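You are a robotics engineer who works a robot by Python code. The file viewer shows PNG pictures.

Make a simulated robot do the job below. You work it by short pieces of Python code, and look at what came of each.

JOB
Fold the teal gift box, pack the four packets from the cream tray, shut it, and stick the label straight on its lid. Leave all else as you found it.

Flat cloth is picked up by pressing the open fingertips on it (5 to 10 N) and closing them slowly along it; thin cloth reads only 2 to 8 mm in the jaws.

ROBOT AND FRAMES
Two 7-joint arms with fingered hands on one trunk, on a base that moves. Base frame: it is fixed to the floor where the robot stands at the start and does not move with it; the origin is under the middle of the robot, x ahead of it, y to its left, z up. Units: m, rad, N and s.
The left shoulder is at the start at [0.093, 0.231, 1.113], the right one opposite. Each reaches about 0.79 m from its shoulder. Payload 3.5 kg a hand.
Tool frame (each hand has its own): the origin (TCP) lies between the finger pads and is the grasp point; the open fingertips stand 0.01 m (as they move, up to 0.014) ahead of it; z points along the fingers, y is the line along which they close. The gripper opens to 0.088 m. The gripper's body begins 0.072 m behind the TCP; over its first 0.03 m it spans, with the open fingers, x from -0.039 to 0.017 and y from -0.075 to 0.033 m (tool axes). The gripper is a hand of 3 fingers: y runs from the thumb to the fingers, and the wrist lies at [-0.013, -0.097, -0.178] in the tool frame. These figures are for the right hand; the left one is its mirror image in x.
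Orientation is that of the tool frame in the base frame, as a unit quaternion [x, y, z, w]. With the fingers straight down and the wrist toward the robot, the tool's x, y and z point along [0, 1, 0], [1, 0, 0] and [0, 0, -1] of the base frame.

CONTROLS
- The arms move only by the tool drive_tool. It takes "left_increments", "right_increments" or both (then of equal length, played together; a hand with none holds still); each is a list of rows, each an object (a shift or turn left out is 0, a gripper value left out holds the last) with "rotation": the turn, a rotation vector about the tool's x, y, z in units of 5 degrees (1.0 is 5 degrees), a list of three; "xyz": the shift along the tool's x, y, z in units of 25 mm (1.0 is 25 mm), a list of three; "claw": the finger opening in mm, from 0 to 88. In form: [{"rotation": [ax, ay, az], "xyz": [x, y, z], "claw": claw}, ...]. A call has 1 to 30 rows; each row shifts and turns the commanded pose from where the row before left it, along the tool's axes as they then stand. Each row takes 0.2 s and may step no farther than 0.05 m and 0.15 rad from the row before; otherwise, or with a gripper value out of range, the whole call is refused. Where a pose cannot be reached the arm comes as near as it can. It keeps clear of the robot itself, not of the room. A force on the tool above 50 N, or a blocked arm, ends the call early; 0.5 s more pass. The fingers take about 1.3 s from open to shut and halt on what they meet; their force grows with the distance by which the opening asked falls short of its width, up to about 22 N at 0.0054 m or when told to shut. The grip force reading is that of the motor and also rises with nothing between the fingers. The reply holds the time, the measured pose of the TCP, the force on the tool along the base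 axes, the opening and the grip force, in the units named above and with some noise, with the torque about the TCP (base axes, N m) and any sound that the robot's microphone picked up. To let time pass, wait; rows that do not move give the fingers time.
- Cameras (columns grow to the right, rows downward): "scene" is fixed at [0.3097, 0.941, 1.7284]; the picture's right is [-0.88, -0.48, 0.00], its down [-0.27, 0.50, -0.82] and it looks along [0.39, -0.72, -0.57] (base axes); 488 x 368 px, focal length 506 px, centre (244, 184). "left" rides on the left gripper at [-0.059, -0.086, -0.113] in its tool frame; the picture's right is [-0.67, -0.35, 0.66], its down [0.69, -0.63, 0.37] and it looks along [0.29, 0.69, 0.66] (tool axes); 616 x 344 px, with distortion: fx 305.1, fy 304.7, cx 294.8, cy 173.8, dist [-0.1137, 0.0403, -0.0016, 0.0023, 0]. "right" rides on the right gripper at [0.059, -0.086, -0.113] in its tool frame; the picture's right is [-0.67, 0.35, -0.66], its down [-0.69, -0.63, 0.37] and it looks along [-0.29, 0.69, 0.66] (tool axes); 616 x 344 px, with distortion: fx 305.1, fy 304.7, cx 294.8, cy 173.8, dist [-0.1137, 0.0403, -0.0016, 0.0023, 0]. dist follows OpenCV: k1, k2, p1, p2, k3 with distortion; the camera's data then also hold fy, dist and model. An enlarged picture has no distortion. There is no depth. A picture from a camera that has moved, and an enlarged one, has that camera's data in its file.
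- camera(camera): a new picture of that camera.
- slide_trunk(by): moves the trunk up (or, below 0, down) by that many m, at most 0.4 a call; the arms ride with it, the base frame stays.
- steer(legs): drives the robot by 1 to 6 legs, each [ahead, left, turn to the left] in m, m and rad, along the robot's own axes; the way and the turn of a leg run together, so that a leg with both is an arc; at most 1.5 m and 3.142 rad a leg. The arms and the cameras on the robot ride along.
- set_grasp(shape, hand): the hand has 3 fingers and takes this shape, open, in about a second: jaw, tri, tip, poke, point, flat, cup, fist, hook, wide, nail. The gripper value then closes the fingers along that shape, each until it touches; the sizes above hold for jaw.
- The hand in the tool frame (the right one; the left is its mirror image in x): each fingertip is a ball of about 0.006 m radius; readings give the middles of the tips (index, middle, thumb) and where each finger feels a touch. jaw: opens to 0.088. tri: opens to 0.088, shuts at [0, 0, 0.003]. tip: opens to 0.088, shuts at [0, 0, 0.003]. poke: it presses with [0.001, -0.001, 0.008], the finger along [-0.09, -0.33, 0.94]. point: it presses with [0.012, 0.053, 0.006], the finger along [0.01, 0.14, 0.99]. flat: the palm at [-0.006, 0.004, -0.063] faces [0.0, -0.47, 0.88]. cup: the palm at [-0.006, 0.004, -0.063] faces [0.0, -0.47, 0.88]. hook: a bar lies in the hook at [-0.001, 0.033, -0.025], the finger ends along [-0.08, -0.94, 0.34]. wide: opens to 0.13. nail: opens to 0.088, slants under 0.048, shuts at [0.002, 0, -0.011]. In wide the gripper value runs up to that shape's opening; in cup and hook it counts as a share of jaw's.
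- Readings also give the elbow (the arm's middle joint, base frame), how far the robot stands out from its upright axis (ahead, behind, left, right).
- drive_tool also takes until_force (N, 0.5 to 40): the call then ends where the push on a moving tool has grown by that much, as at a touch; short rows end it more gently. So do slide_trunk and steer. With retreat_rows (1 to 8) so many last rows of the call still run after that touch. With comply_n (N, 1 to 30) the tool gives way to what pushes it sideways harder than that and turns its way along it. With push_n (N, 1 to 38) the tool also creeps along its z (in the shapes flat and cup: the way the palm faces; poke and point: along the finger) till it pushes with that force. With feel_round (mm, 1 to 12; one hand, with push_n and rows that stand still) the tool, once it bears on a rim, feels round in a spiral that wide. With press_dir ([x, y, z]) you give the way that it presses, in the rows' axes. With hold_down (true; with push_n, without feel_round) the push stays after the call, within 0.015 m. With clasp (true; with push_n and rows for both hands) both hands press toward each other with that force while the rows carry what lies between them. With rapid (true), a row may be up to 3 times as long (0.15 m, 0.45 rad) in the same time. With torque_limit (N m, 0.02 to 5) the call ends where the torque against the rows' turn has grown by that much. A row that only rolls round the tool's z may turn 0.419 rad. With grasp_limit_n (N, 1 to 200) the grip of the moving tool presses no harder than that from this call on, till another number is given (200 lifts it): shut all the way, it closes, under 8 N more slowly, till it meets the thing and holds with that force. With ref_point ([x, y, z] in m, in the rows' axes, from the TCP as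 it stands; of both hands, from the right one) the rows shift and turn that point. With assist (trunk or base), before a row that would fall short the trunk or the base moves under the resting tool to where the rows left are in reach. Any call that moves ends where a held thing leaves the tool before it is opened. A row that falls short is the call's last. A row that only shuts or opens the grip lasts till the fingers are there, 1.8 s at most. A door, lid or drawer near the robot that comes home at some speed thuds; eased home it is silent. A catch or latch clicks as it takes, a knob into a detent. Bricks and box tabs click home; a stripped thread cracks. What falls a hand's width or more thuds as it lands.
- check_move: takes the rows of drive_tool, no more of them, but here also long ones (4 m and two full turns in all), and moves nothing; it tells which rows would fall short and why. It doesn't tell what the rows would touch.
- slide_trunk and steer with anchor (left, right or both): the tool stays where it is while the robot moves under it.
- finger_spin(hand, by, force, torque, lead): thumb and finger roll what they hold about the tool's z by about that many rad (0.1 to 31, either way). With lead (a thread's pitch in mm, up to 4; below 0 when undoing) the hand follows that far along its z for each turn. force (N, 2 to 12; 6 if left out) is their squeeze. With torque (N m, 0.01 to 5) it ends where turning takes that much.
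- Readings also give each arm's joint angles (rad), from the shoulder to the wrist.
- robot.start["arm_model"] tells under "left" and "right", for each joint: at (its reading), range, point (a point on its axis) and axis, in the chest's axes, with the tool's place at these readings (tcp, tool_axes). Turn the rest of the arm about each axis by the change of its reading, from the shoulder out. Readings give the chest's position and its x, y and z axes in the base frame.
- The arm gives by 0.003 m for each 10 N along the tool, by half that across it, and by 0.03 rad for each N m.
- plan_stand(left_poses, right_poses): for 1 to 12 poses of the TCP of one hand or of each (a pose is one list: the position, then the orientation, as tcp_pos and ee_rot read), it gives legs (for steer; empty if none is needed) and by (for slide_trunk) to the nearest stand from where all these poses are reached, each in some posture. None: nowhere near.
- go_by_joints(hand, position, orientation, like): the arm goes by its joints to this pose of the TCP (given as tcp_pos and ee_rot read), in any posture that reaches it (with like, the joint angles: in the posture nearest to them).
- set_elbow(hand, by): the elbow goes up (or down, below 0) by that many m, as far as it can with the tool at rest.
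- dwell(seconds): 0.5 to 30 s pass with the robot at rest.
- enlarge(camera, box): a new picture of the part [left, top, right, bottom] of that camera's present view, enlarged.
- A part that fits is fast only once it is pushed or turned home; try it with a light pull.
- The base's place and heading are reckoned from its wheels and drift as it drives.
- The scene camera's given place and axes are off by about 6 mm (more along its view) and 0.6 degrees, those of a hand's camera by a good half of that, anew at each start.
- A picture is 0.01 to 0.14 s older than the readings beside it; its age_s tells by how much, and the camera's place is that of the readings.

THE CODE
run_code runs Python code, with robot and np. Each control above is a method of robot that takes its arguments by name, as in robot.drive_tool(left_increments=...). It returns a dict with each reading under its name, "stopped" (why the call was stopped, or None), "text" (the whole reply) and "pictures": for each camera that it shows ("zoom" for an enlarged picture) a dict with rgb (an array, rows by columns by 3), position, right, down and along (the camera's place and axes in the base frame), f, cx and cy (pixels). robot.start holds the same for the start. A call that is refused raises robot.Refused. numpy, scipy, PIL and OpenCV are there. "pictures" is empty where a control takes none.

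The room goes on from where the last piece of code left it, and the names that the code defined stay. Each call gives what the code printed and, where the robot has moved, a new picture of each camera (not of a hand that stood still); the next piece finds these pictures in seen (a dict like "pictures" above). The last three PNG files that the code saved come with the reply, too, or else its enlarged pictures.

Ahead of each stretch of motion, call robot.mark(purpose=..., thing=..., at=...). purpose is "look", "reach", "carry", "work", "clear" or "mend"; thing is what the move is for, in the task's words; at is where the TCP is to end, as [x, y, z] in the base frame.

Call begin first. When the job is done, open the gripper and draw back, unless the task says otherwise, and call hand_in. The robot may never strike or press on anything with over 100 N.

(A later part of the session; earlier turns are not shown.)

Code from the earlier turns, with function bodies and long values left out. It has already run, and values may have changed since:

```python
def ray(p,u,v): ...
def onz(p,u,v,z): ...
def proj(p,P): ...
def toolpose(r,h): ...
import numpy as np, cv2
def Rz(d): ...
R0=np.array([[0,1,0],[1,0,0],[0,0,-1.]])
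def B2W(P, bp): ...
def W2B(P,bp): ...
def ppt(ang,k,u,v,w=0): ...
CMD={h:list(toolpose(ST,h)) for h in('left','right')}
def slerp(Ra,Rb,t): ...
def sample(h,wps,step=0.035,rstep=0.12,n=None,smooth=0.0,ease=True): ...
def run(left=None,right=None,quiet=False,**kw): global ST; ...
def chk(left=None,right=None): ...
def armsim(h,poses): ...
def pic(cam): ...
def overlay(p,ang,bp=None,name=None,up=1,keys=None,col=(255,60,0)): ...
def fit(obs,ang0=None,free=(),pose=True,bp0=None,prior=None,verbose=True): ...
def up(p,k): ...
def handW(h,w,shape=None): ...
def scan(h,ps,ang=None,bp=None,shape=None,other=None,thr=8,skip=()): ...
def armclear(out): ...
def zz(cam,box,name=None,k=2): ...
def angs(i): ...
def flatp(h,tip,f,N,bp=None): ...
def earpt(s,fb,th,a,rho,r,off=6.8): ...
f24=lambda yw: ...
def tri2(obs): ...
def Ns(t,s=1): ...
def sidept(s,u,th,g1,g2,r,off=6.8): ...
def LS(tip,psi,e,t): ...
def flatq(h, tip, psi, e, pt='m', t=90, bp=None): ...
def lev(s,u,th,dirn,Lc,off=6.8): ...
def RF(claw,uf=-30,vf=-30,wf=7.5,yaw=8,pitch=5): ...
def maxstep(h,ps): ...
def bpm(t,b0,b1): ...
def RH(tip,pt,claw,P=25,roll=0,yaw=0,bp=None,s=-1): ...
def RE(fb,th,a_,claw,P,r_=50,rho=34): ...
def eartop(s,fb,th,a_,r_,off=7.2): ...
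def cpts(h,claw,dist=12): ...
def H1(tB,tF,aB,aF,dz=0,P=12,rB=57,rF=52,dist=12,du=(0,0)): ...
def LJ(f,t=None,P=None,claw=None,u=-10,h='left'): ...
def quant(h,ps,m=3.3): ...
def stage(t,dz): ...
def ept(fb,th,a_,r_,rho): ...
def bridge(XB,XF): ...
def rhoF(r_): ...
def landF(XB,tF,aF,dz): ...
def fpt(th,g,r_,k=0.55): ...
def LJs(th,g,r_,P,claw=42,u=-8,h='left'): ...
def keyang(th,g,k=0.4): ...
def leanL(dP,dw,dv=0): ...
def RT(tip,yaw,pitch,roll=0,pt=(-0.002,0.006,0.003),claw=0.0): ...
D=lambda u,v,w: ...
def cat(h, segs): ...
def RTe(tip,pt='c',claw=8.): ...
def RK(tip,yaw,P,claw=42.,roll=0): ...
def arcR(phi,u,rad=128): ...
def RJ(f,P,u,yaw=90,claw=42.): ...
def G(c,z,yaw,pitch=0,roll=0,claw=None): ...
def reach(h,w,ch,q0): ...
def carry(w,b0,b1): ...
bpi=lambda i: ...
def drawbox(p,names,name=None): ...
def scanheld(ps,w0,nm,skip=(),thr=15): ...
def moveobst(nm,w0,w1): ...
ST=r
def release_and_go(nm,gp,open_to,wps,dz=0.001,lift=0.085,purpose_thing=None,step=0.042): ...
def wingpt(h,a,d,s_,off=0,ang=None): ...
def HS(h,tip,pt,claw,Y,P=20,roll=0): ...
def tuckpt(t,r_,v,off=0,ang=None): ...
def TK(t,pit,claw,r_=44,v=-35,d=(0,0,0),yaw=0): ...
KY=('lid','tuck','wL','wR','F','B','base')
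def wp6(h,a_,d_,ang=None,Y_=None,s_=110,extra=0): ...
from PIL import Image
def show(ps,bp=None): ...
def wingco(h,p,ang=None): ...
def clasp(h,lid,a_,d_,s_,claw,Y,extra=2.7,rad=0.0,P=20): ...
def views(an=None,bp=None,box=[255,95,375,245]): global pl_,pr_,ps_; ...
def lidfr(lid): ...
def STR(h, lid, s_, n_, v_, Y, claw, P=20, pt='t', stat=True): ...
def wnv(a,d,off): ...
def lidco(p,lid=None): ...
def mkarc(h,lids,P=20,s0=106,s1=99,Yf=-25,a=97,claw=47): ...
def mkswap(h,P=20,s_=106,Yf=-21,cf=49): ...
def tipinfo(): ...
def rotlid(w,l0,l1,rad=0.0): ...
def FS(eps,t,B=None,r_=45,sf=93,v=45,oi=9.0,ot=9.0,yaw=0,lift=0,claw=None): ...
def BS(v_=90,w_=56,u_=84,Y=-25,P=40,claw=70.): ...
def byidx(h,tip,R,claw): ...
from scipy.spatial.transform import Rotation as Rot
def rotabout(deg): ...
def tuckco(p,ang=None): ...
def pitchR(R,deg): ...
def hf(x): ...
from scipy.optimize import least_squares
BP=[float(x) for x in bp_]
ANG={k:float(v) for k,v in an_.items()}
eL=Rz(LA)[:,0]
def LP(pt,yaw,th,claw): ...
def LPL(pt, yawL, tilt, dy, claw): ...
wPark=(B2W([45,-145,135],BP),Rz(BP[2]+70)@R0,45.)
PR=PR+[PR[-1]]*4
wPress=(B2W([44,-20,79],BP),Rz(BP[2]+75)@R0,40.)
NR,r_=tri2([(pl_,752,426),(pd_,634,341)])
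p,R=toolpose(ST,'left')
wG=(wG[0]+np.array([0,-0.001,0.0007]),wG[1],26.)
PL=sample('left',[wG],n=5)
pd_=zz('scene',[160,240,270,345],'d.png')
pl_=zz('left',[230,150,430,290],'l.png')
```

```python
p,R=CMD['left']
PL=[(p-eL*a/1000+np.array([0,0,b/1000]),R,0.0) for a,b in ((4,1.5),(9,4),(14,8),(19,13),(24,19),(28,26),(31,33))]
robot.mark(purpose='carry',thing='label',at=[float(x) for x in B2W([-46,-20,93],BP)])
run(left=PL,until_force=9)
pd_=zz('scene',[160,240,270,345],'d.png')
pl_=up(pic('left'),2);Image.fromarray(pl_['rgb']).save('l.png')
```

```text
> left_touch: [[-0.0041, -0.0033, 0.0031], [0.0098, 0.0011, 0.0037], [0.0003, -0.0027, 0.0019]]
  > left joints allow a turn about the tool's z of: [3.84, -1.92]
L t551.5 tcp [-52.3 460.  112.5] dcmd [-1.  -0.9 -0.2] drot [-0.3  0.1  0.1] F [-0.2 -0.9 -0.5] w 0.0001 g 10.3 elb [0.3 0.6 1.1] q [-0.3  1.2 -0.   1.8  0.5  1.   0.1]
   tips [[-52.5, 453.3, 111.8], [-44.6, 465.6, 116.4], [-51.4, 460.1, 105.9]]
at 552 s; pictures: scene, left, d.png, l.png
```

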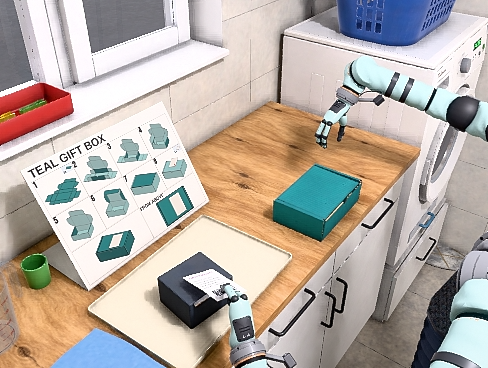

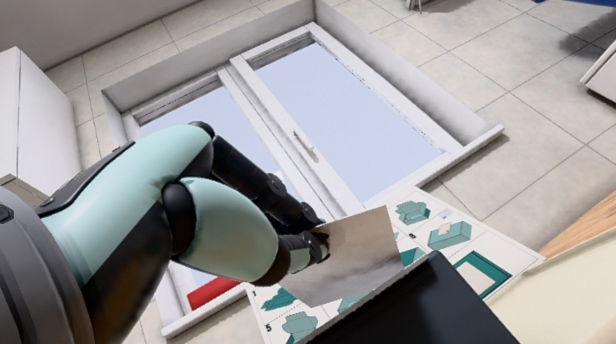

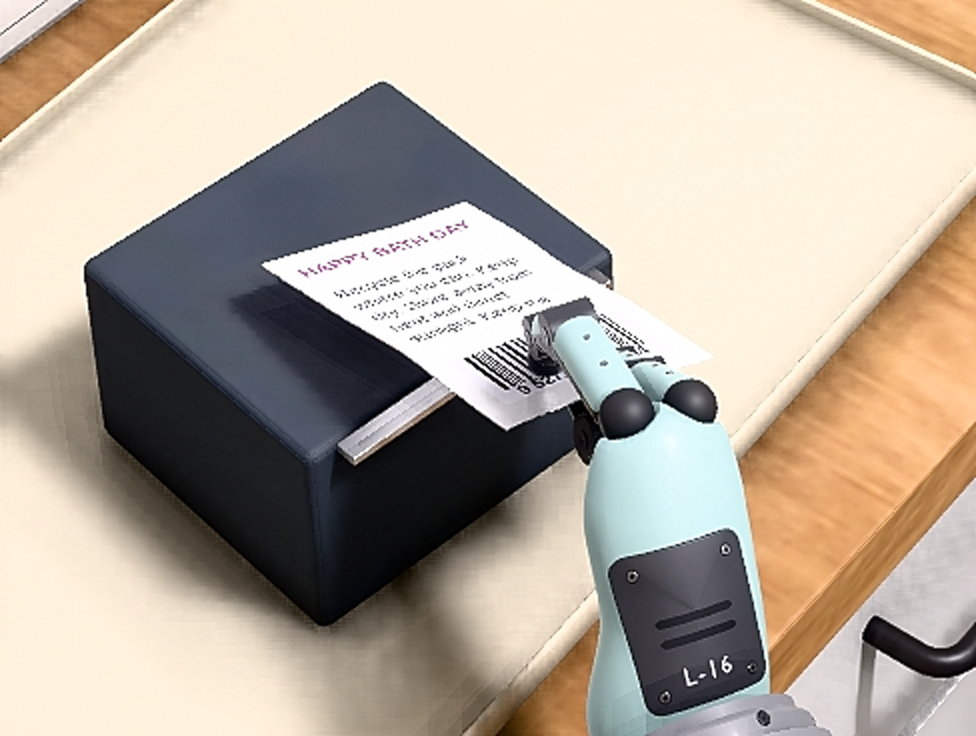

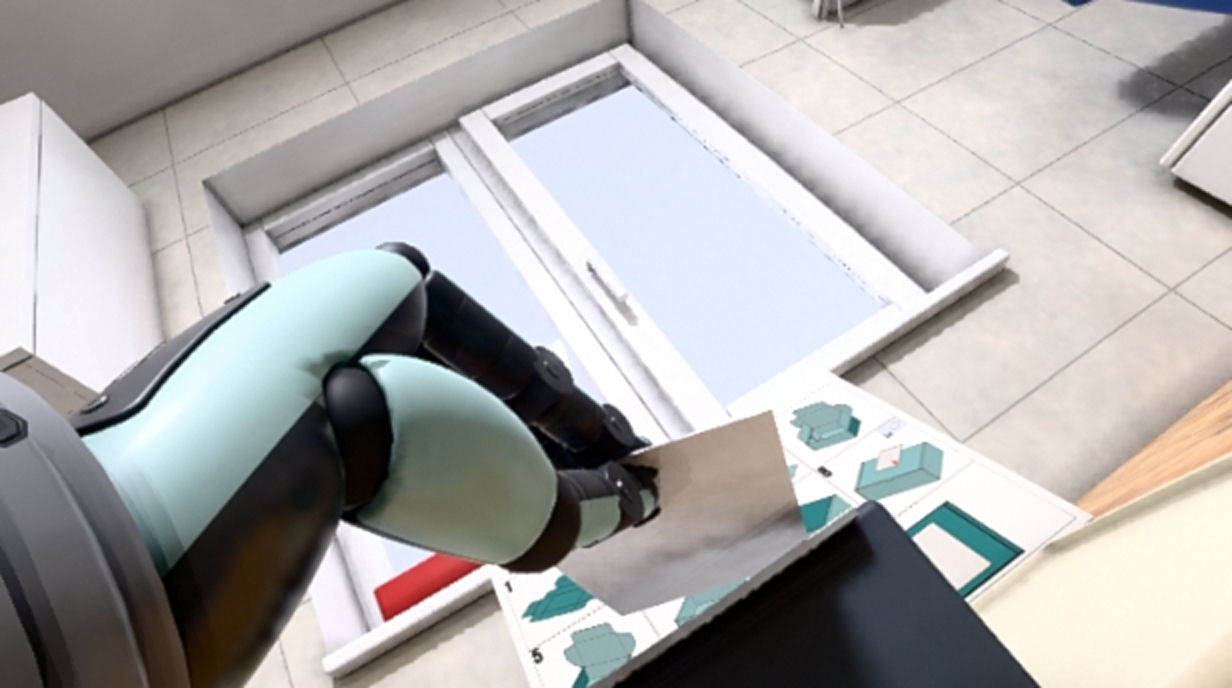

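```python
np.set_printoptions(precision=4)
FLc,r1=tri2([(pd_,263,263),(pl_,624,613)]);NRc,r2=tri2([(pd_,714,357),(pl_,772,410)])
print(FLc,r1,NRc,r2,np.linalg.norm(FLc-NRc),np.hypot(0.1157,0.0763))
def onsph(p,px,py,c,r):
    o,d=ray(p,px,py);d=d/np.linalg.norm(d);b=(o-c)@d;disc=b*b-((o-c)@(o-c)-r*r)
    return [o+d*(-b+s*np.sqrt(max(disc,0))) for s in (-1,1)],disc
print('FR',onsph(pd_,467,202,FLc,0.0763),onsph(pd_,467,202,NRc,0.1155))
print('NL',onsph(pd_,505,430,NRc,0.0763),onsph(pd_,505,430,FLc,0.1155))
print(toolpose(ST,'left')[0])
np.set_printoptions(precision=1)
```

```text
[0.7654 0.3433 0.9811] [ 0.5 -0.6 -0.4  0.7] [0.6321 0.3136 0.9804] [ 0.3 -0.2 -0.2  0.3] 0.1365919819076969 0.1385935784948206
FR ([array([0.7027, 0.3301, 1.0225]), array([0.7382, 0.2755, 0.9592])], np.float64(0.0020618314990057396)) ([array([0.6757, 0.3714, 1.0704]), array([0.7387, 0.2749, 0.9584])], np.float64(0.006459336452363962))
NL ([array([0.6606, 0.3813, 1.0011]), array([0.6919, 0.3321, 0.9368])], np.float64(0.00188448951626774)) ([array([0.6594, 0.3832, 1.0036]), array([0.7153, 0.2953, 0.8888])], np.float64(0.006005410455230065))
[0.6562 0.3425 0.9931]
at 552 s; pictures: none, as the robot has not moved
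```

```python
NLc=np.array([0.660,0.382,1.002]);FRc=np.array([0.7385,0.2752,0.9588])
def labframe(NL,NR,FL,FR):
    a=(FL+FR-NL-NR)/2;a/=np.linalg.norm(a);b=(NL+FL-NR-FR)/2;b-=a*(a@b);b/=np.linalg.norm(b)
    return (NL+NR)/2,np.stack([a,b,np.cross(a,b)],1)
pm,Rm=toolpose(ST,'left')
o_l,Q_l=labframe(NLc,NRc,FLc,FRc)
Lo=Rm.T@(o_l-pm);LQ=Rm.T@Q_l;print(Lo*1000,LQ.round(2).tolist())
def HOLD(near,yaw,tilt,roll=0):
    Q=Rz(BP[2]+yaw)@Rot.from_rotvec([0,np.radians(tilt),0]).as_matrix()@Rot.from_rotvec([np.radians(roll),0,0]).as_matrix()
    R=Q@LQ.T;return (B2W(near,BP)-R@Lo,R,0.0)
wH=HOLD([-62,-20,160],0,11);wF=HOLD([-56,-20,96],0,13)
p,R=CMD['left']
PL=sample('left',[(p+[-0.012,-0.01,0.04],slerp(R,wH[1],0.05),0.),(np.array([0.615,0.15,1.055]),slerp(R,wH[1],0.45),0.),(wH[0]+[0,0.06,0.01],slerp(R,wH[1],0.9),0.),wH],n=20,smooth=1.0)
print(maxstep('left',PL))
scan('left',PL,ANG,BP,other=handW('right',wPark),thr=40);scan('left',[wF],ANG,BP,other=handW('right',wPress),thr=40)
armclear(armsim('left',PL+[wF]))
chk(left=PL+[(wH[0]*0.5+wF[0]*0.5,wF[1],0.),wF,(wF[0]+D(-30,8,0),wF[1],20.),(wF[0]+D(-60,30,10),wF[1],20.)])
```

```text
[ -2.4  -4.5 -10.4] [[0.34, 0.92, -0.21], [0.04, 0.21, 0.98], [0.94, -0.34, 0.03]]
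(np.float64(0.026627942041515057), np.float64(0.022950190621240728))
left near: none
left near: thumb-F 8@0, thumb-lid 10@0, thumb-tuck 10@0, thenar-F 16@0, thenar-lid 23@0, thenar-tuck 23@0, middle-lid 25@0, index-lid 29@0, middle-tuck 38@0, index-tuck 38@0
left max err 0.024 end q [ 0.2 -0.2 -0.5  1.6  0.8  0.7 -1.2] elbow [0.2 0.2 0.9] dryer 0.571
  arm clearance {}
24 rows; every row is in reach
left fingertips at the last pose, as now bent (base frame): [[0.545, -0.102, 0.99], [0.552, -0.089, 0.99], [0.545, -0.098, 0.983]]
at 552 s; pictures: scene
```

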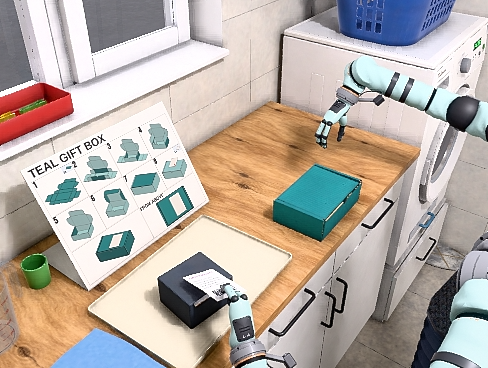

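```python
run(left=PL)
ps_=zz('scene',[265,135,375,240],'s.png')
pl_=up(pic('left'),2);Image.fromarray(pl_['rgb']).save('l.png')
pr_=up(pic('right'),2);Image.fromarray(pr_['rgb']).save('r.png')
```

```text
> left_touch: [[-0.0033, -0.0019, 0.0035], [0.0086, 0.0002, 0.0034], [-0.0005, -0.0023, 0.0017]]
  > left joints allow a turn about the tool's z of: [2.793, -0.524]
L t556.4 tcp [-51.1 -20.8 163.3] dcmd [-0.5 -0.4  1.2] drot [ 0.   0.1 -0.4] F [0.3 0.7 0.7] w 0.0001 g 9.9 elb [0.4 0.2 0.9] q [ 0.6  0.1 -0.8  1.8  1.3  1.2 -1.8]
   tips [[-49.2, -25.8, 163.8], [-45.1, -12.5, 164.9], [-50.8, -22.4, 157.3]]
at 556 s; pictures: scene, left, s.png, l.png, r.png
```

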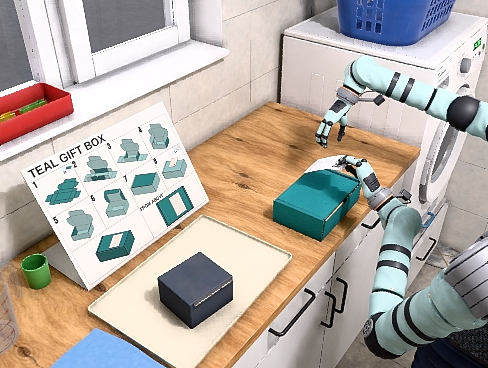

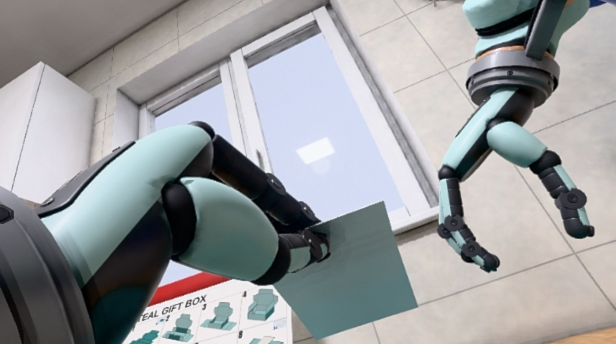

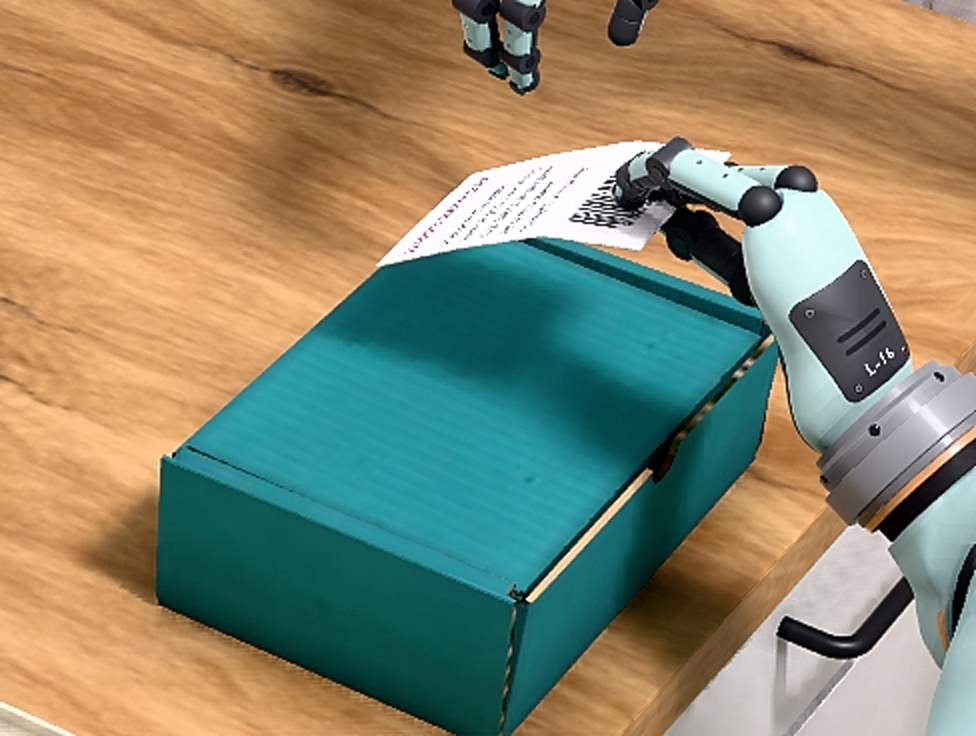

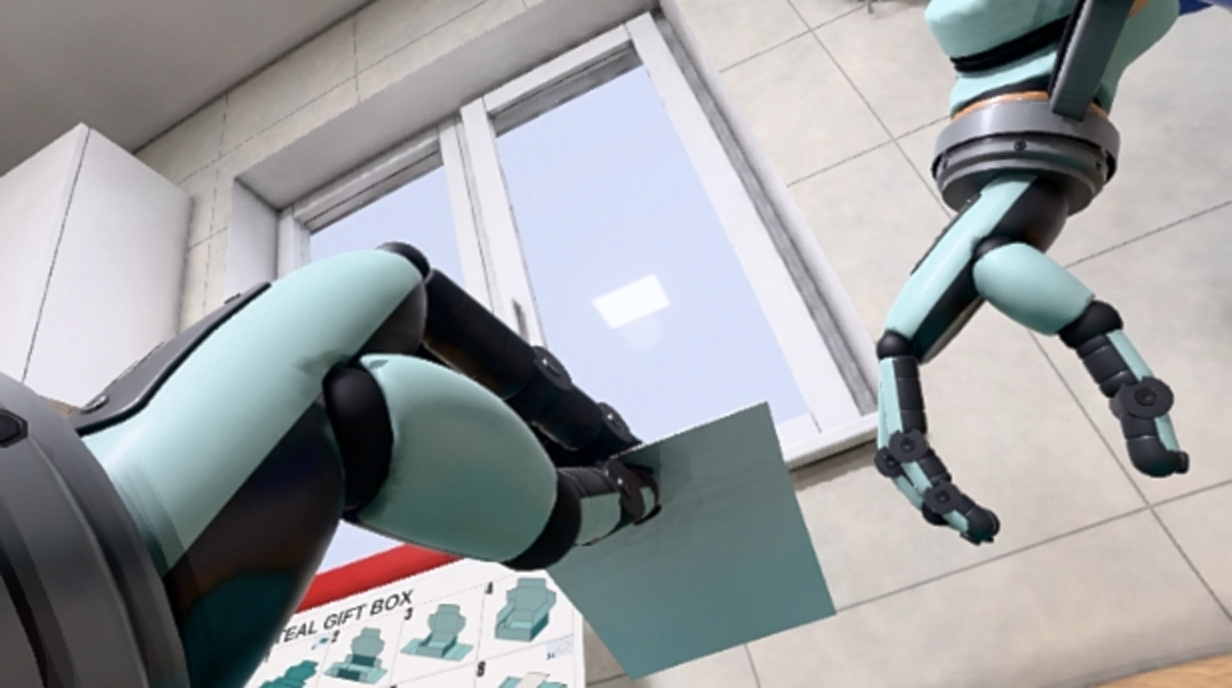

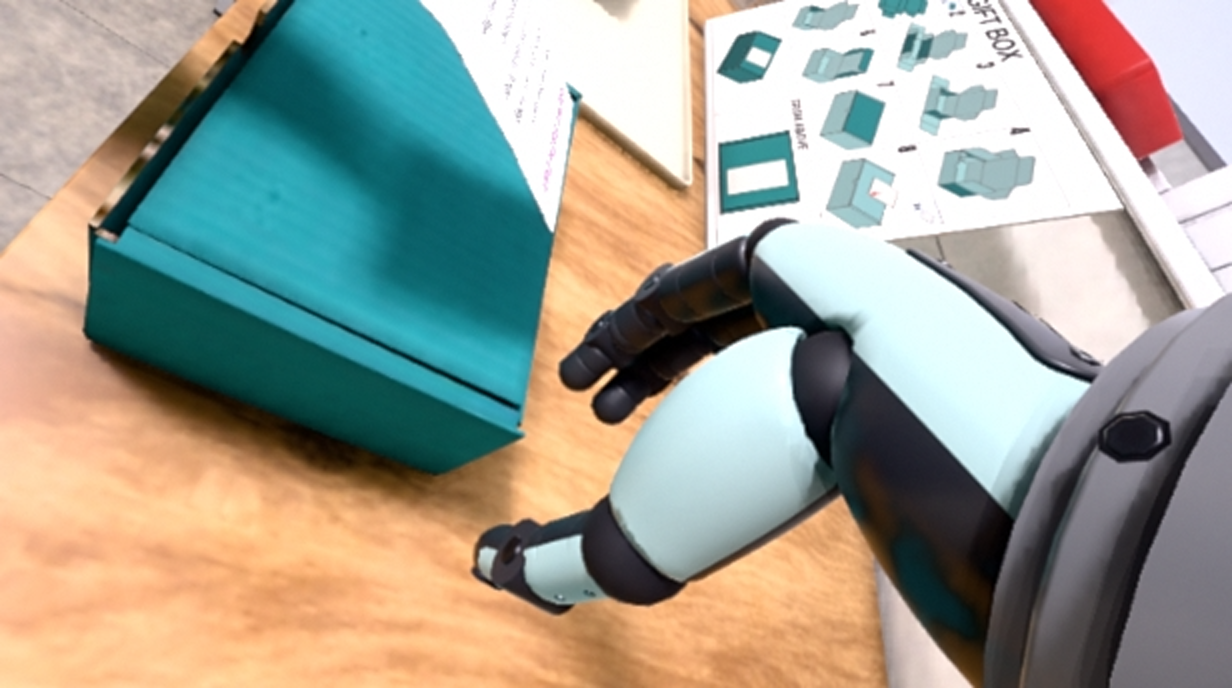

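```python
pq_=zz('scene',[265,150,365,245],'s.png')
obs=[(ps_,'base',(71.6,109,0),158,602),(ps_,'F',(-140,106,0),525,602),(ps_,'F',(-140,-106,0),777,338),(ps_,'base',(-71.6,-109,0),755,462),(ps_,'lid',(140.2,97.2,0),187,447),
(pr_,'base',(71.6,-109,0),437,473),(pr_,'base',(-71.6,-109,0),86,333),(pr_,'lid',(280,-97.2,0),130,225),(pr_,'lid',(140.2,-97.2,0),519,404),(pr_,'F',(-140,-106,0),93,226)]
bp_,an_=fit(obs,ANG,('lid','B','F'));print(bp_)
BP=[float(x) for x in bp_]; ANG={k:float(v) for k,v in an_.items()}
FLc,r1=tri2([(ps_,377,267),(pl_,632,679),(pr_,566,83)]);FRc,r2=tri2([(ps_,471,175),(pl_,835,613),(pr_,552,233)]);NRc,r3=tri2([(ps_,730,153),(pl_,767,402)])
for n,c,r in (('FL',FLc,r1),('FR',FRc,r2),('NR',NRc,r3)): print(n,W2B(c,BP),r)
sol,_=onsph(ps_,640,249,NRc,0.0763);print([W2B(s,BP) for s in sol])
print(np.linalg.norm(FLc-FRc),np.linalg.norm(FRc-NRc))
print('lid',ppt(ANG,'lid',140.2,0,0),ppt(ANG,'lid',280,0,0))
overlay(pq_,ANG,BP,'s.png',keys=KY);overlay(pr_,ANG,BP,'r.png',keys=KY)
```

```text
pose [ 0.6 -0.1 -7.5  0.9] d [ 0.8 -0.7  0.2] ang {'F': 86.4, 'B': 91.8, 'eBL': 90.0, 'eFL': 90.0, 'oL': 90.0, 'sL': 72.0, 'iL': 108.0, 'lid': 92.0, 'eBR': 90.0, 'eFR': 90.0, 'oR': 90.0, 'sR': 76.0, 'iR': 104.0, 'tuck': 90.0, 'wL': 87.0, 'wR': 87.0} res [-0.4  0.7 -0.9  0.3  1.9 -5.3 -1.  -1.8 -0.6 -0.6 -1.4 -0.7  0.3 -0.5 -0.8 -0.1  0.7 -1.2 -0.3 -1.6]
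[np.float64(0.6474274087890275), np.float64(-0.1210118293451375), np.float64(-7.513972197654517), 0.8806445960604489]
FL [ 35.2  18.5 117.4] [ 1.8  1.3 -1.7 -0.9  1.4  2.1]
FR [ 41.  -59.4 117.2] [-0.5  0.4  1.8  0.1  0.7 -1.6]
NR [-62.4 -59.  164.3] [-0.6  0.8  0.3 -1. ]
[array([-64.9,  17.3, 164.6]), array([-25.7, -76.6,  99.8])]
0.07813519656863525 0.11367823193217089
lid [69.4  0.  68.6] [-70.    0.   59.2]
at 556 s; pictures: s.png, r.png
```

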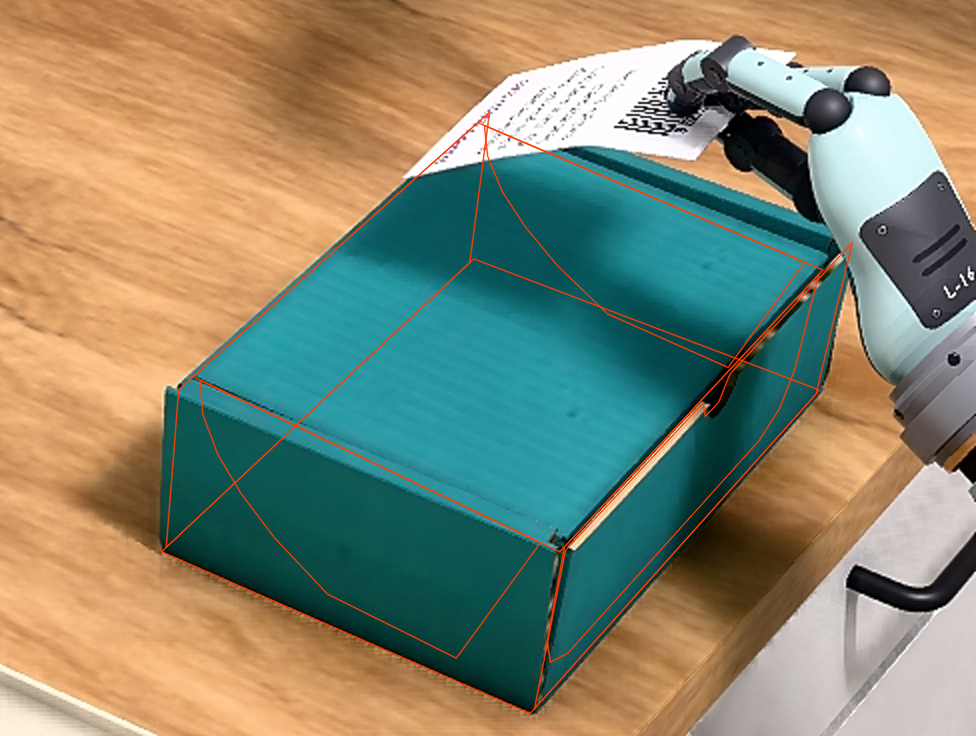

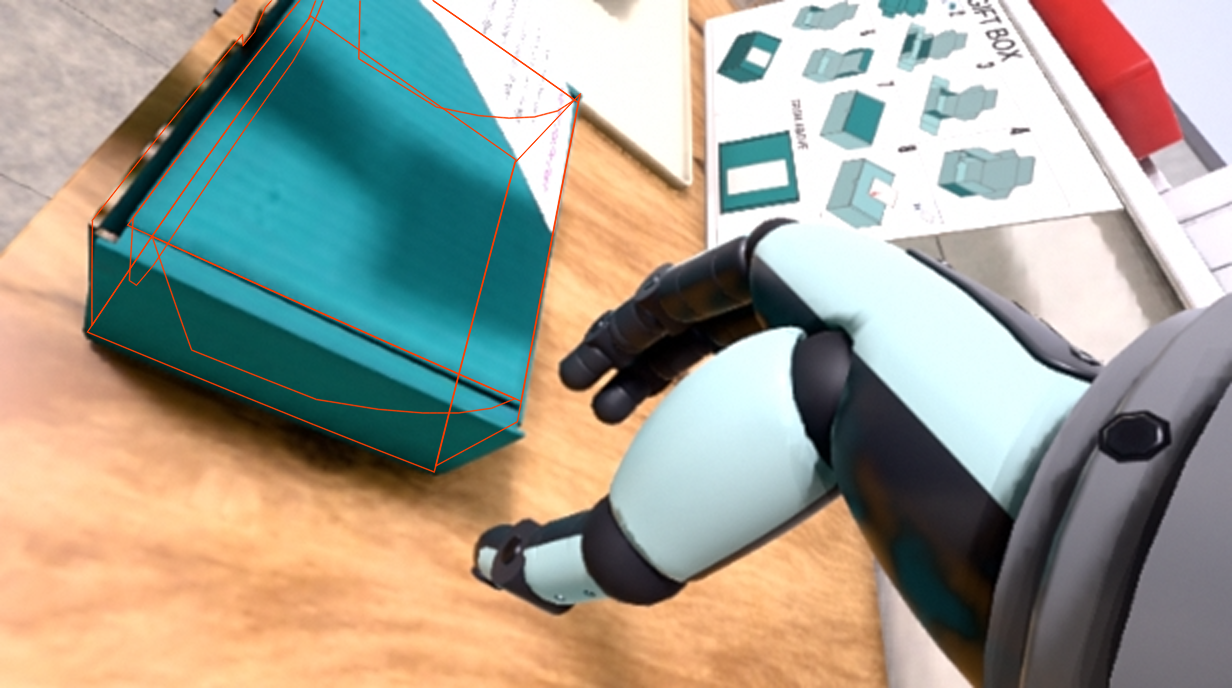

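```python
a_=zz('scene',[295,145,355,185],'s.png')
b_=zz('left',[260,190,440,344],'l.png')
c_=zz('right',[30,0,330,240],'r.png')
```

```text
at 556 s; pictures: s.png, l.png, r.png
```

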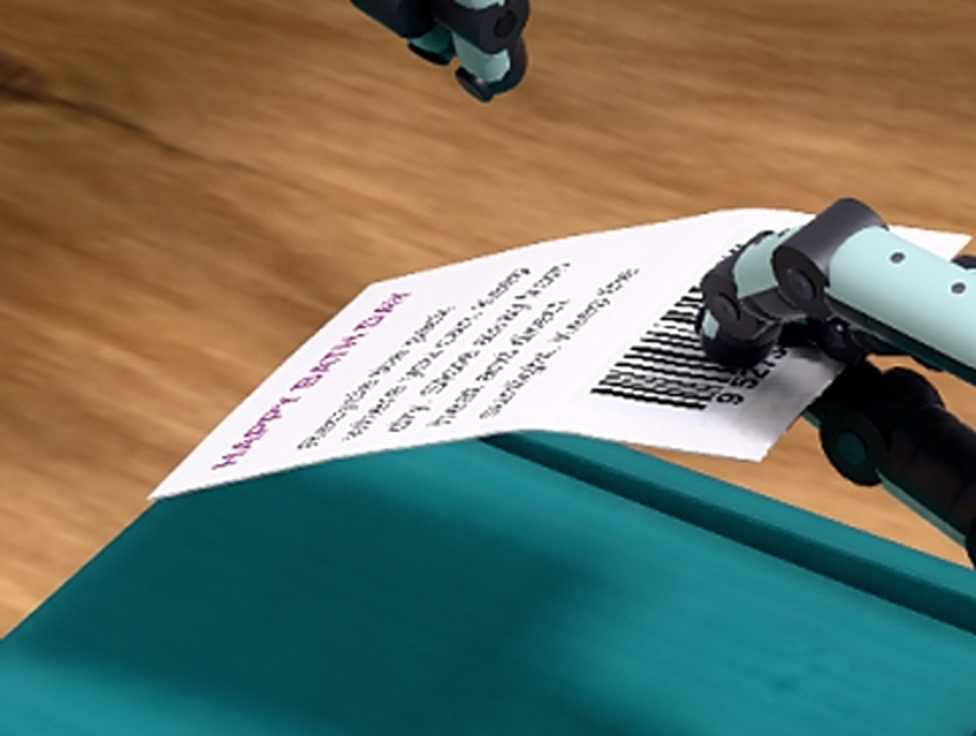

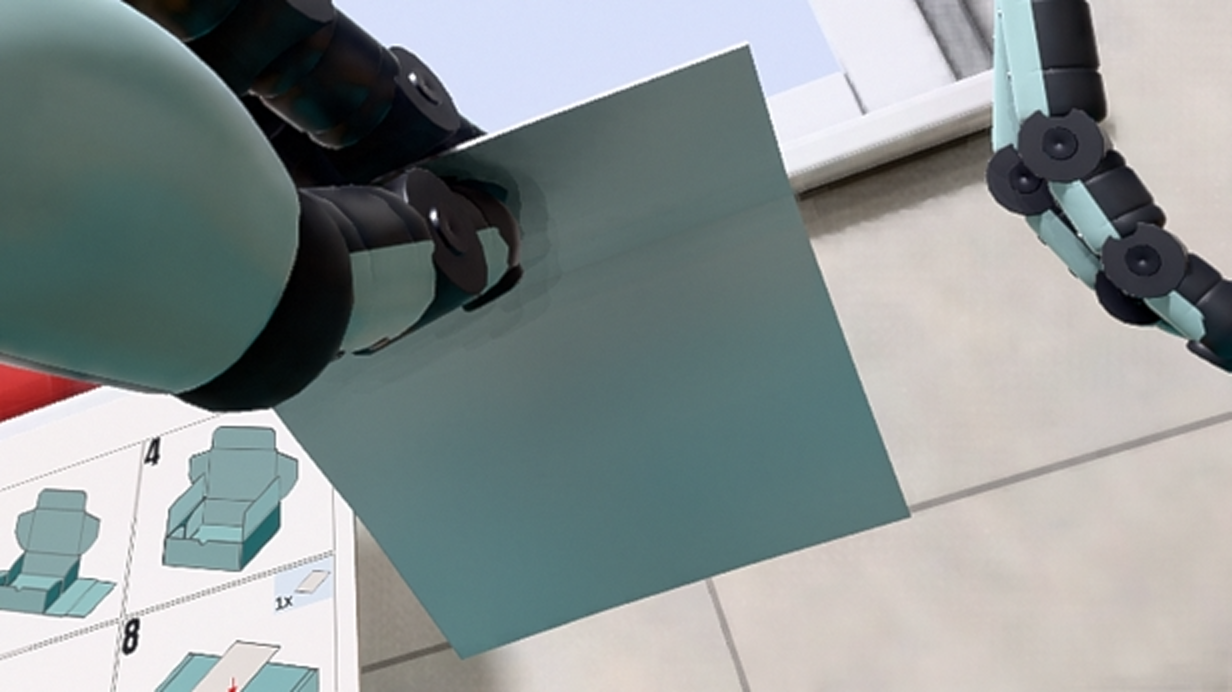

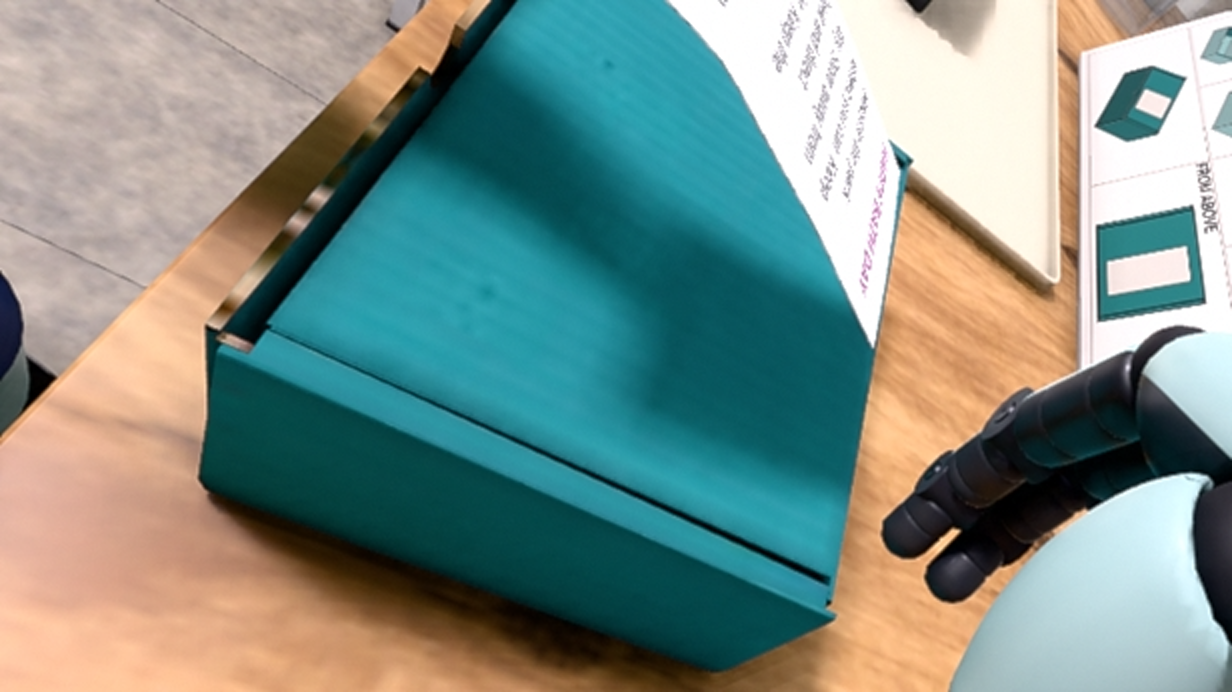

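```python
LO=[(a_,'FL',148,498),(a_,'FR',370,284),(a_,'NL',760,461),(a_,'NR',972,236),(b_,'FL',461,660),(b_,'FR',911,517),(b_,'NR',748,44),(c_,'FR',873,347),(c_,'FL',888,139)]
def corners(x):
    Q=Rz(x[3])@Rot.from_rotvec([np.radians(x[4]),0,0]).as_matrix()@Rot.from_rotvec([0,np.radians(x[5]),0]).as_matrix()
    o=np.array(x[:3]);return {k:o+Q@np.array(v) for k,v in {'NL':(0,38.15,0),'NR':(0,-38.15,0),'FL':(x[6],38.15,0),'FR':(x[6],-38.15,0)}.items()}
def labfit(LO,x0=[-63,-20,164,0,0,25,112]):
    def f(x):
        C=corners(x);r=[]
        for p_,k,px,py in LO:
            X=B2W(C[k],BP);r+=list((proj(p_,X)[0]-[px,py])*((X-p_['position'])@p_['along'])/p_['f']*1000)
        return r
    s=least_squares(f,x0);print(s.x,s.fun);return s.x
x1=labfit(LO);x2=labfit([o for o in LO if o[0] is not c_]);x3=labfit([o for o in LO if o[0] is not b_]);x4=labfit([o for o in LO if o[0] is a_])
for o in ([(pq_,707,266),(c_,488,292)],[(pq_,573,412),(c_,608,64)],[(pq_,822,268),(c_,267,327)],[(pq_,851,243),(c_,207,326)]):
    X,r=tri2(o);print(W2B(X,BP),r)
```

```text
[-63.3 -22.7 163.5   1.9  -0.8  24.6 111.2] [ 1.   1.6  0.2  1.6  0.4  0.1 -0.7  0.1 -1.  -1.2 -0.5 -0.8  2.  -1.1 -0.7 -3.8  2.3  4.5]
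[-63.6 -21.5 163.7   1.   -1.   24.5 113. ] [-0.4  1.1 -0.2  1.1 -0.4  0.4 -0.3  0.5  0.2 -1.1  0.2 -0.8  0.7 -1.3]
[-61.8 -26.8 161.    3.4   0.4  23.3 108.5] [ 2.5  0.3 -0.3  0.9  1.6 -0.4 -1.6  0.4 -0.  -3.   2.4  3.1]
[-56.3 -40.3 152.    0.7  -1.8  24.4 115.7] [-0. -0.  0.  0.  0.  0. -0. -0.]
[-39.  -66.2  65.9] [-0.7 -0.3 -0.6 -0.1]
[-41.8  36.6  65.6] [-0.1 -0.1 -0.1 -0. ]
[-69.7 -97.3  59.7] [-0.1 -0.  -0.1 -0. ]
[ -75.6 -107.1   67.2] [0.3 0.  0.2 0. ]
at 556 s; pictures: none, as the robot has not moved
```

```python
x_=labfit([o for o in LO if not(o[0] is c_ and o[1]=='FL')])
pm,Rm=toolpose(ST,'left');pc,Rc=CMD['left']
N0=B2W(x_[:3],BP)
def LAY(near,tilt=0,k=1.0,claw=0.0):
    Q=Rz(BP[2])@Rot.from_rotvec([0,np.radians(tilt),0]).as_matrix()@Rot.from_rotvec([-np.radians(x_[4])*k,0,0]).as_matrix()@Rz(-x_[3]*k)@Rz(-BP[2])
    return (B2W(near,BP)+Q@(pm-N0)+(pc-pm),Q@Rc,claw)
hz=x_[6]*np.cos(np.radians(x_[5]));dz=x_[6]*np.sin(np.radians(x_[5]));print(hz,dz)
ut=57.3-hz;wt=70+dz
WP=[([-61,x_[1]*0.8-4,159],0,0.3),([-55,-20.4,148],0,0.7),([ut-4.5,-20.1,136],0,1),([ut-1.2,-20.1,125],0,1),([ut,-20.1,wt],0,1),([ut-3.2,-20.1,wt-7],1,1),([ut-6.0,-20.1,wt-14],2.5,1),([ut-8.2,-20.1,wt-20],4,1),([ut-9.2,-20.1,wt-23],5,1)]
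PL=[LAY(*w) for w in WP]
for w,q in zip(WP,PL): print(np.round(w[0],1),end=' ');scan('left',[q],dict(ANG,lid=90),BP,thr=15)
print(maxstep('left',PL));chk(left=PL)
```

```text
[-63.4 -21.9 163.6   0.9  -1.   24.5 113.7] [-0.9  0.9 -0.6  1.  -0.4  0.3 -0.2  0.5  1.  -0.8  0.9 -0.5  1.1 -1.3 -0.  -1.9]
103.43712561399299 47.088100787694344
[-61.  -21.5 159. ] left near: none
[-55.  -20.4 148. ] left near: none
[-50.6 -20.1 136. ] left near: none
[-47.3 -20.1 125. ] left near: none
[-46.1 -20.1 117.1] left near: none
[-49.3 -20.1 110.1] left near: none
[-52.1 -20.1 103.1] left near: thumb-F 11@0
[-54.3 -20.1  97.1] left near: thumb-F 6@0, thumb-lid 12@0, thumb-tuck 12@0
[-55.3 -20.1  94.1] left near: thumb-F 4@0, thumb-lid 9@0, thumb-tuck 9@0
(np.float64(0.012765822455690962), np.float64(0.026179938779914983))
9 rows; every row is in reach
left fingertips at the last pose, as now bent (base frame): [[0.604, -0.138, 0.974], [0.61, -0.126, 0.974], [0.602, -0.135, 0.967]]
at 556 s; pictures: scene
```

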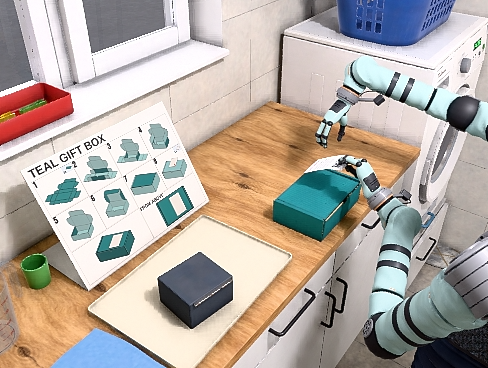

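```python
PL=PL[:-2]+[LAY([ut-7.8,-20.1,wt-18.7],3.8,1),LAY([ut-8.6,-20.1,wt-21],4.5,1)]
robot.mark(purpose='carry',thing='label',at=[float(x) for x in PL[-1][0]])
run(left=PL)
a_=zz('scene',[285,150,365,215],'s.png')
c_=zz('right',[30,0,330,240],'r.png')
b_=up(pic('left'),2);Image.fromarray(b_['rgb']).save('l.png')
```

```text
> left_touch: [[-0.0028, -0.0015, 0.0031], [0.0094, 0.0, 0.0033], [0.0002, -0.0017, 0.0025]]
  > left joints allow a turn about the tool's z of: [2.793, -0.698]
L t559.4 tcp [-43.  -17.7  94.4] dcmd [-0.1  0.3  0.7] drot [-0.1 -0.   0.2] F [-0.3  0.2  0.5] w 0.0001 g 9.7 elb [0.4 0.2 0.9] q [ 0.5  0.1 -0.9  1.7  1.3  1.2 -1.6]
   tips [[-41.1, -22.7, 94.7], [-36.8, -9.5, 95.7], [-43.1, -19.2, 88.4]]
at 559 s; pictures: scene, left, s.png, r.png, l.png
```

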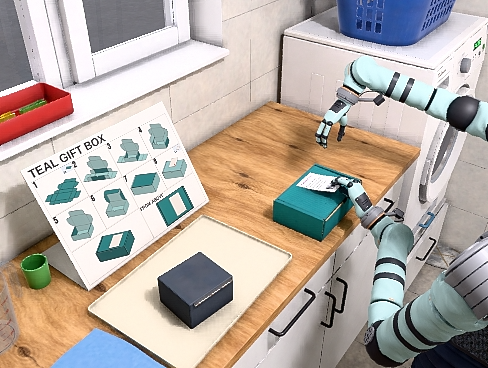

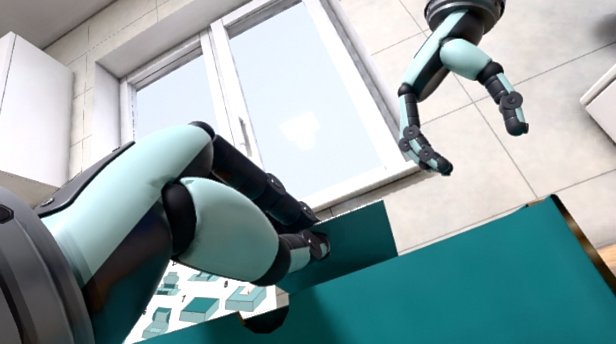

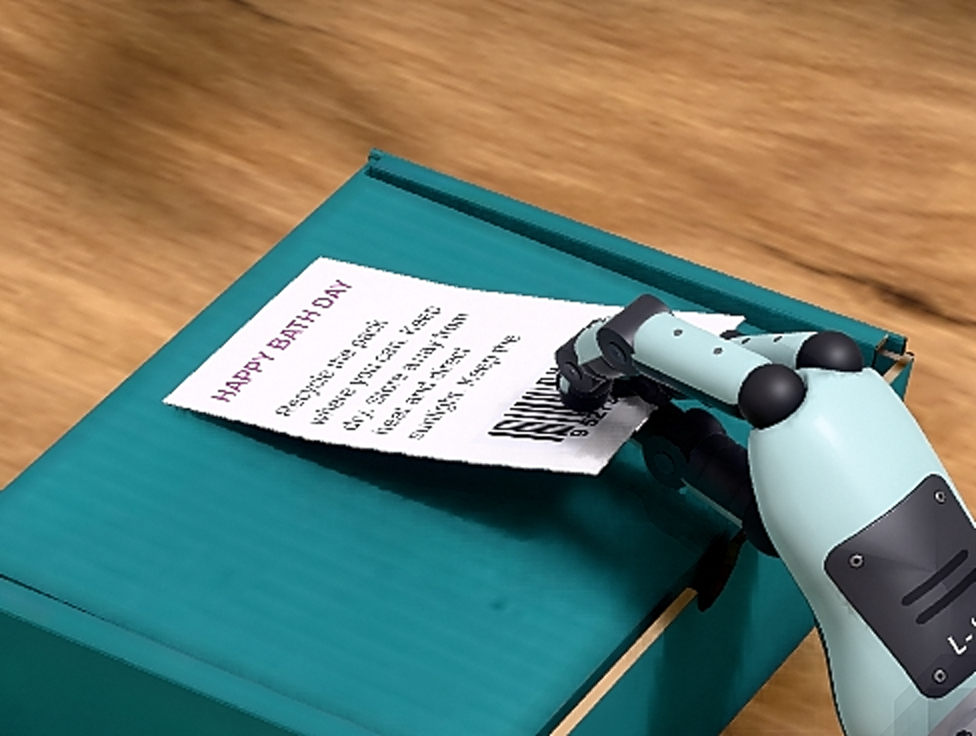

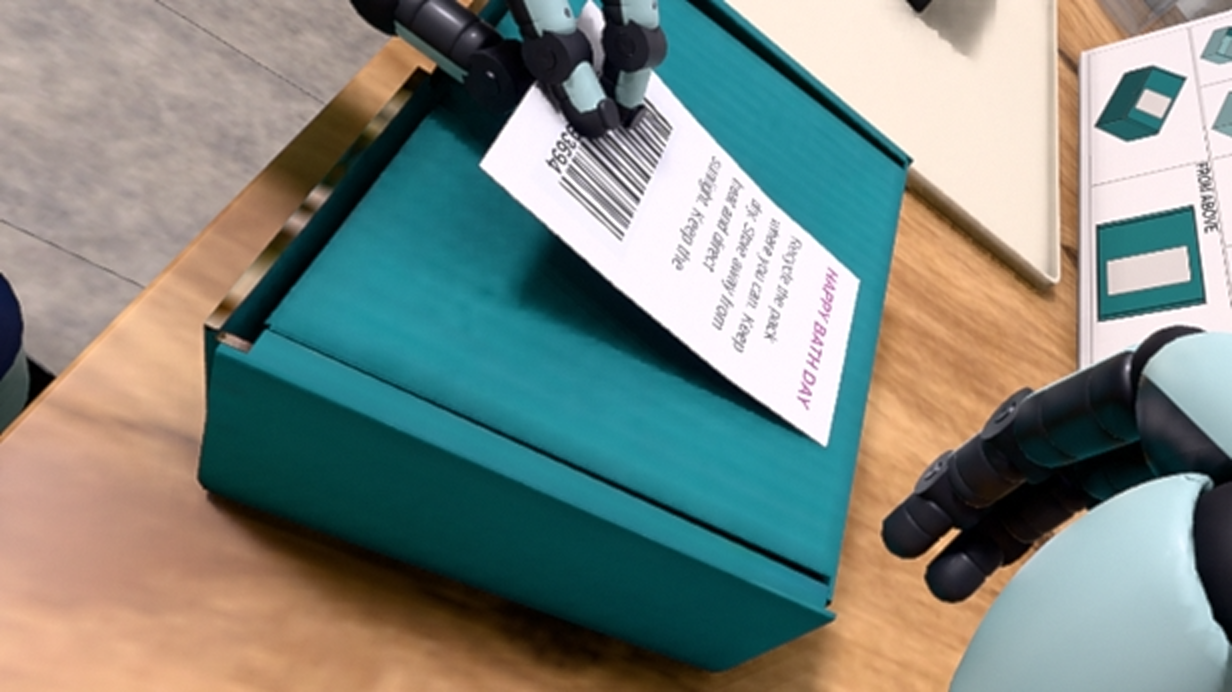

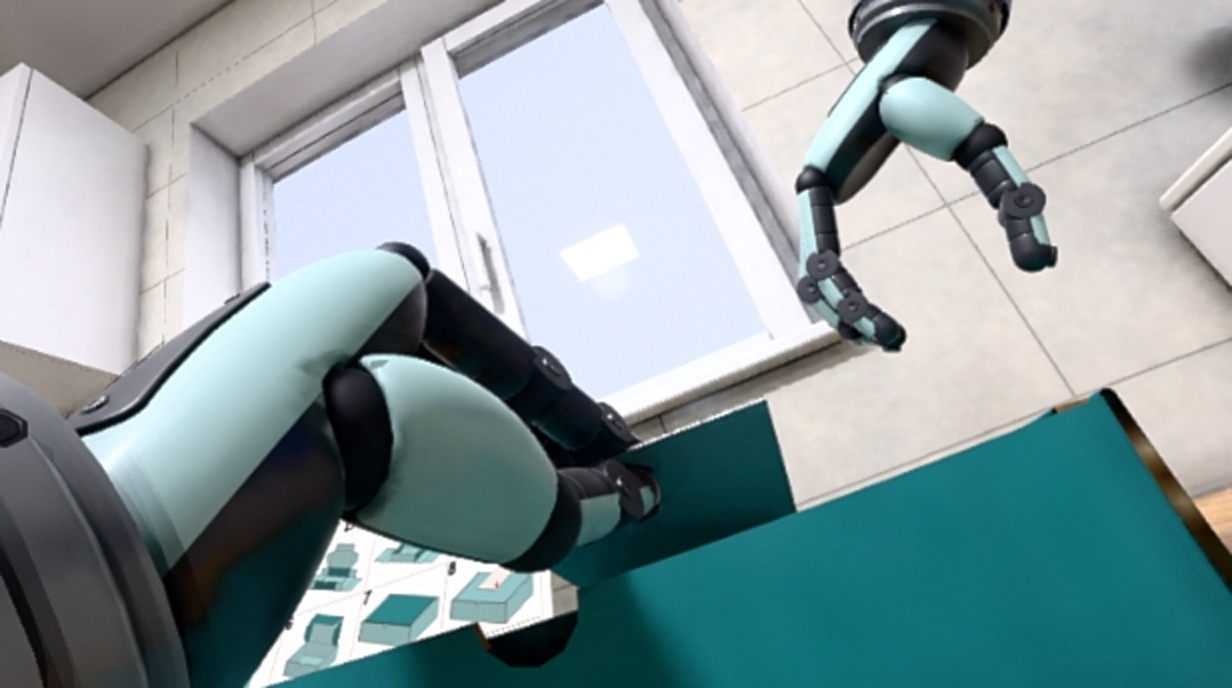

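```python
for n,o in (('FL',[(a_,163,402),(c_,860,281)]),('FR',[(a_,321,257),(c_,827,446)]),('NR',[(a_,745,316),(c_,480,164),(b_,766,400)]),('NL',[(a_,597,474),(c_,590,0)])):
    X,r=tri2(o);print(n,W2B(X,BP),r)
for n,o in (('hingeR',[(a_,367,168),(c_,833,585)]),):
    X,r=tri2(o);print(n,W2B(X,BP),r)
zt=BP[3]+0.0703
for n,pc_,pts in (('scene back edge',a_,[(367,170),(0,492)]),('scene label far',a_,[(321,257),(163,402)]),('R back edge',c_,[(836,575),(905,180)]),('R label far',c_,[(827,446),(860,281)])):
    A,B_=[W2B(onz(pc_,u,v,zt),BP) for u,v in pts];print(n,A,B_,np.degrees(np.arctan2(-(B_[0]-A[0]),B_[1]-A[1])).round(1))
```

```text
FL [58.9 17.2 69.3] [-0.2 -0.2 -0.2 -0. ]
FR [ 59.  -58.5  70.1] [-0.3 -0.3 -0.4 -0.1]
NR [-52.1 -57.8  96.3] [-1.   0.2  0.2 -1.8  1.9  0.3]
NL [-52.3  15.9  94.1] [-0.5 -0.2 -0.4 -0.1]
hingeR [  70.3 -101.7   69.6] [-0.3 -0.3 -0.5 -0.1]
scene back edge [ 68.7 -99.5  70.3] [69.8 72.3 70.3] -0.4
scene label far [ 58.4 -57.9  70.3] [57.9 18.6 70.3] 0.4
R back edge [ 70.7 -98.6  70.3] [69.2 87.  70.3] 0.5
R label far [ 59.3 -58.5  70.3] [58.6 16.1 70.3] 0.6
at 559 s; pictures: none, as the robot has not moved
```

```python
RP=Rz(BP[2]+86)@R0
def DAB(u,w,claw=36.): return (B2W([u,-20.5,w],BP),RP,claw)
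pr0,Rr0=CMD['right']
PR=quant('right',sample('right',[(B2W([44,-60,118],BP),slerp(Rr0,RP,0.7),38.),DAB(43,101),DAB(43,88)],n=8,smooth=0.7))
scan('right',PR+[DAB(43,78)],dict(ANG,lid=90),BP,other=handW('left',(CMD['left'][0],CMD['left'][1],0.)),thr=40)
r=chk(right=PR+[DAB(43,74),DAB(21,85),DAB(-32,72)])
```

```text
right near: middle-lid 0@8, index-lid 1@8, thumb-lid 2@8, middle-B 10@8, thumb-B 22@8, index-B 24@8
11 rows; every row is in reach
right fingertips at the last pose, as now bent (base frame): [[0.613, -0.109, 0.948], [0.627, -0.111, 0.948], [0.607, -0.166, 0.948]]
at 559 s; pictures: scene
```

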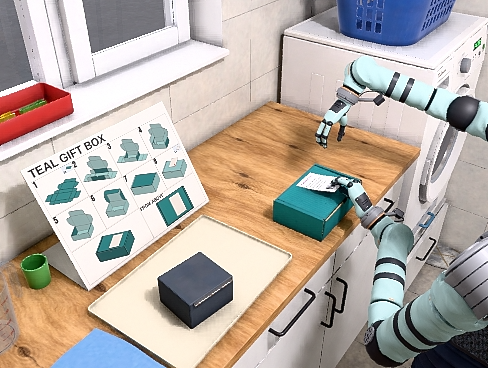

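```python
robot.mark(purpose='work',thing='label',at=[float(x) for x in DAB(43,76)[0]])
run(right=PR,quiet=True)
run(right=[DAB(43,w) for w in (85,82,80,78,76.5,75,73.5,72,70.5)],until_force=7)
a_=zz('scene',[285,140,365,215],'s.png')
```

```text
STOPPED: stopped in row 5 (right hand): the force on the tool changed by as much as was asked; the commanded pose now lies on the row's line, as far along as the tool got
  > left_touch: [[-0.0027, -0.0021, 0.0029], [0.0091, 0.0, 0.0018], [-0.0016, -0.0016, 0.0018]]
  > right_touch: [[0.0081, 0.0253, 0.0101], -, [0.0023, -0.0277, 0.0098]]
  > right joints allow a turn about the tool's z of: [2.967, 0.0]
  > stopped in row 5 (right hand): the force on the tool changed by as much as was asked; the commanded pose now lies on the row's line, as far along as the tool got
R t563.6 tcp [ 42.8 -19.3  79.7] dcmd [-0.2  1.2  9.2] drot [ 0.1  0.1 -0.1] F [-0.8  0.6  2. ] w 0.034 g 0.0 elb [ 0.4 -0.3  1.1] q [ 1.5  0.3 -0.7  0.6  2.2 -1.7 -0.7]
   tips [[39.4, 5.3, 76.0], [53.6, 4.4, 76.7], [41.0, -43.4, 76.2]]
at 564 s; pictures: scene, right, s.png
```

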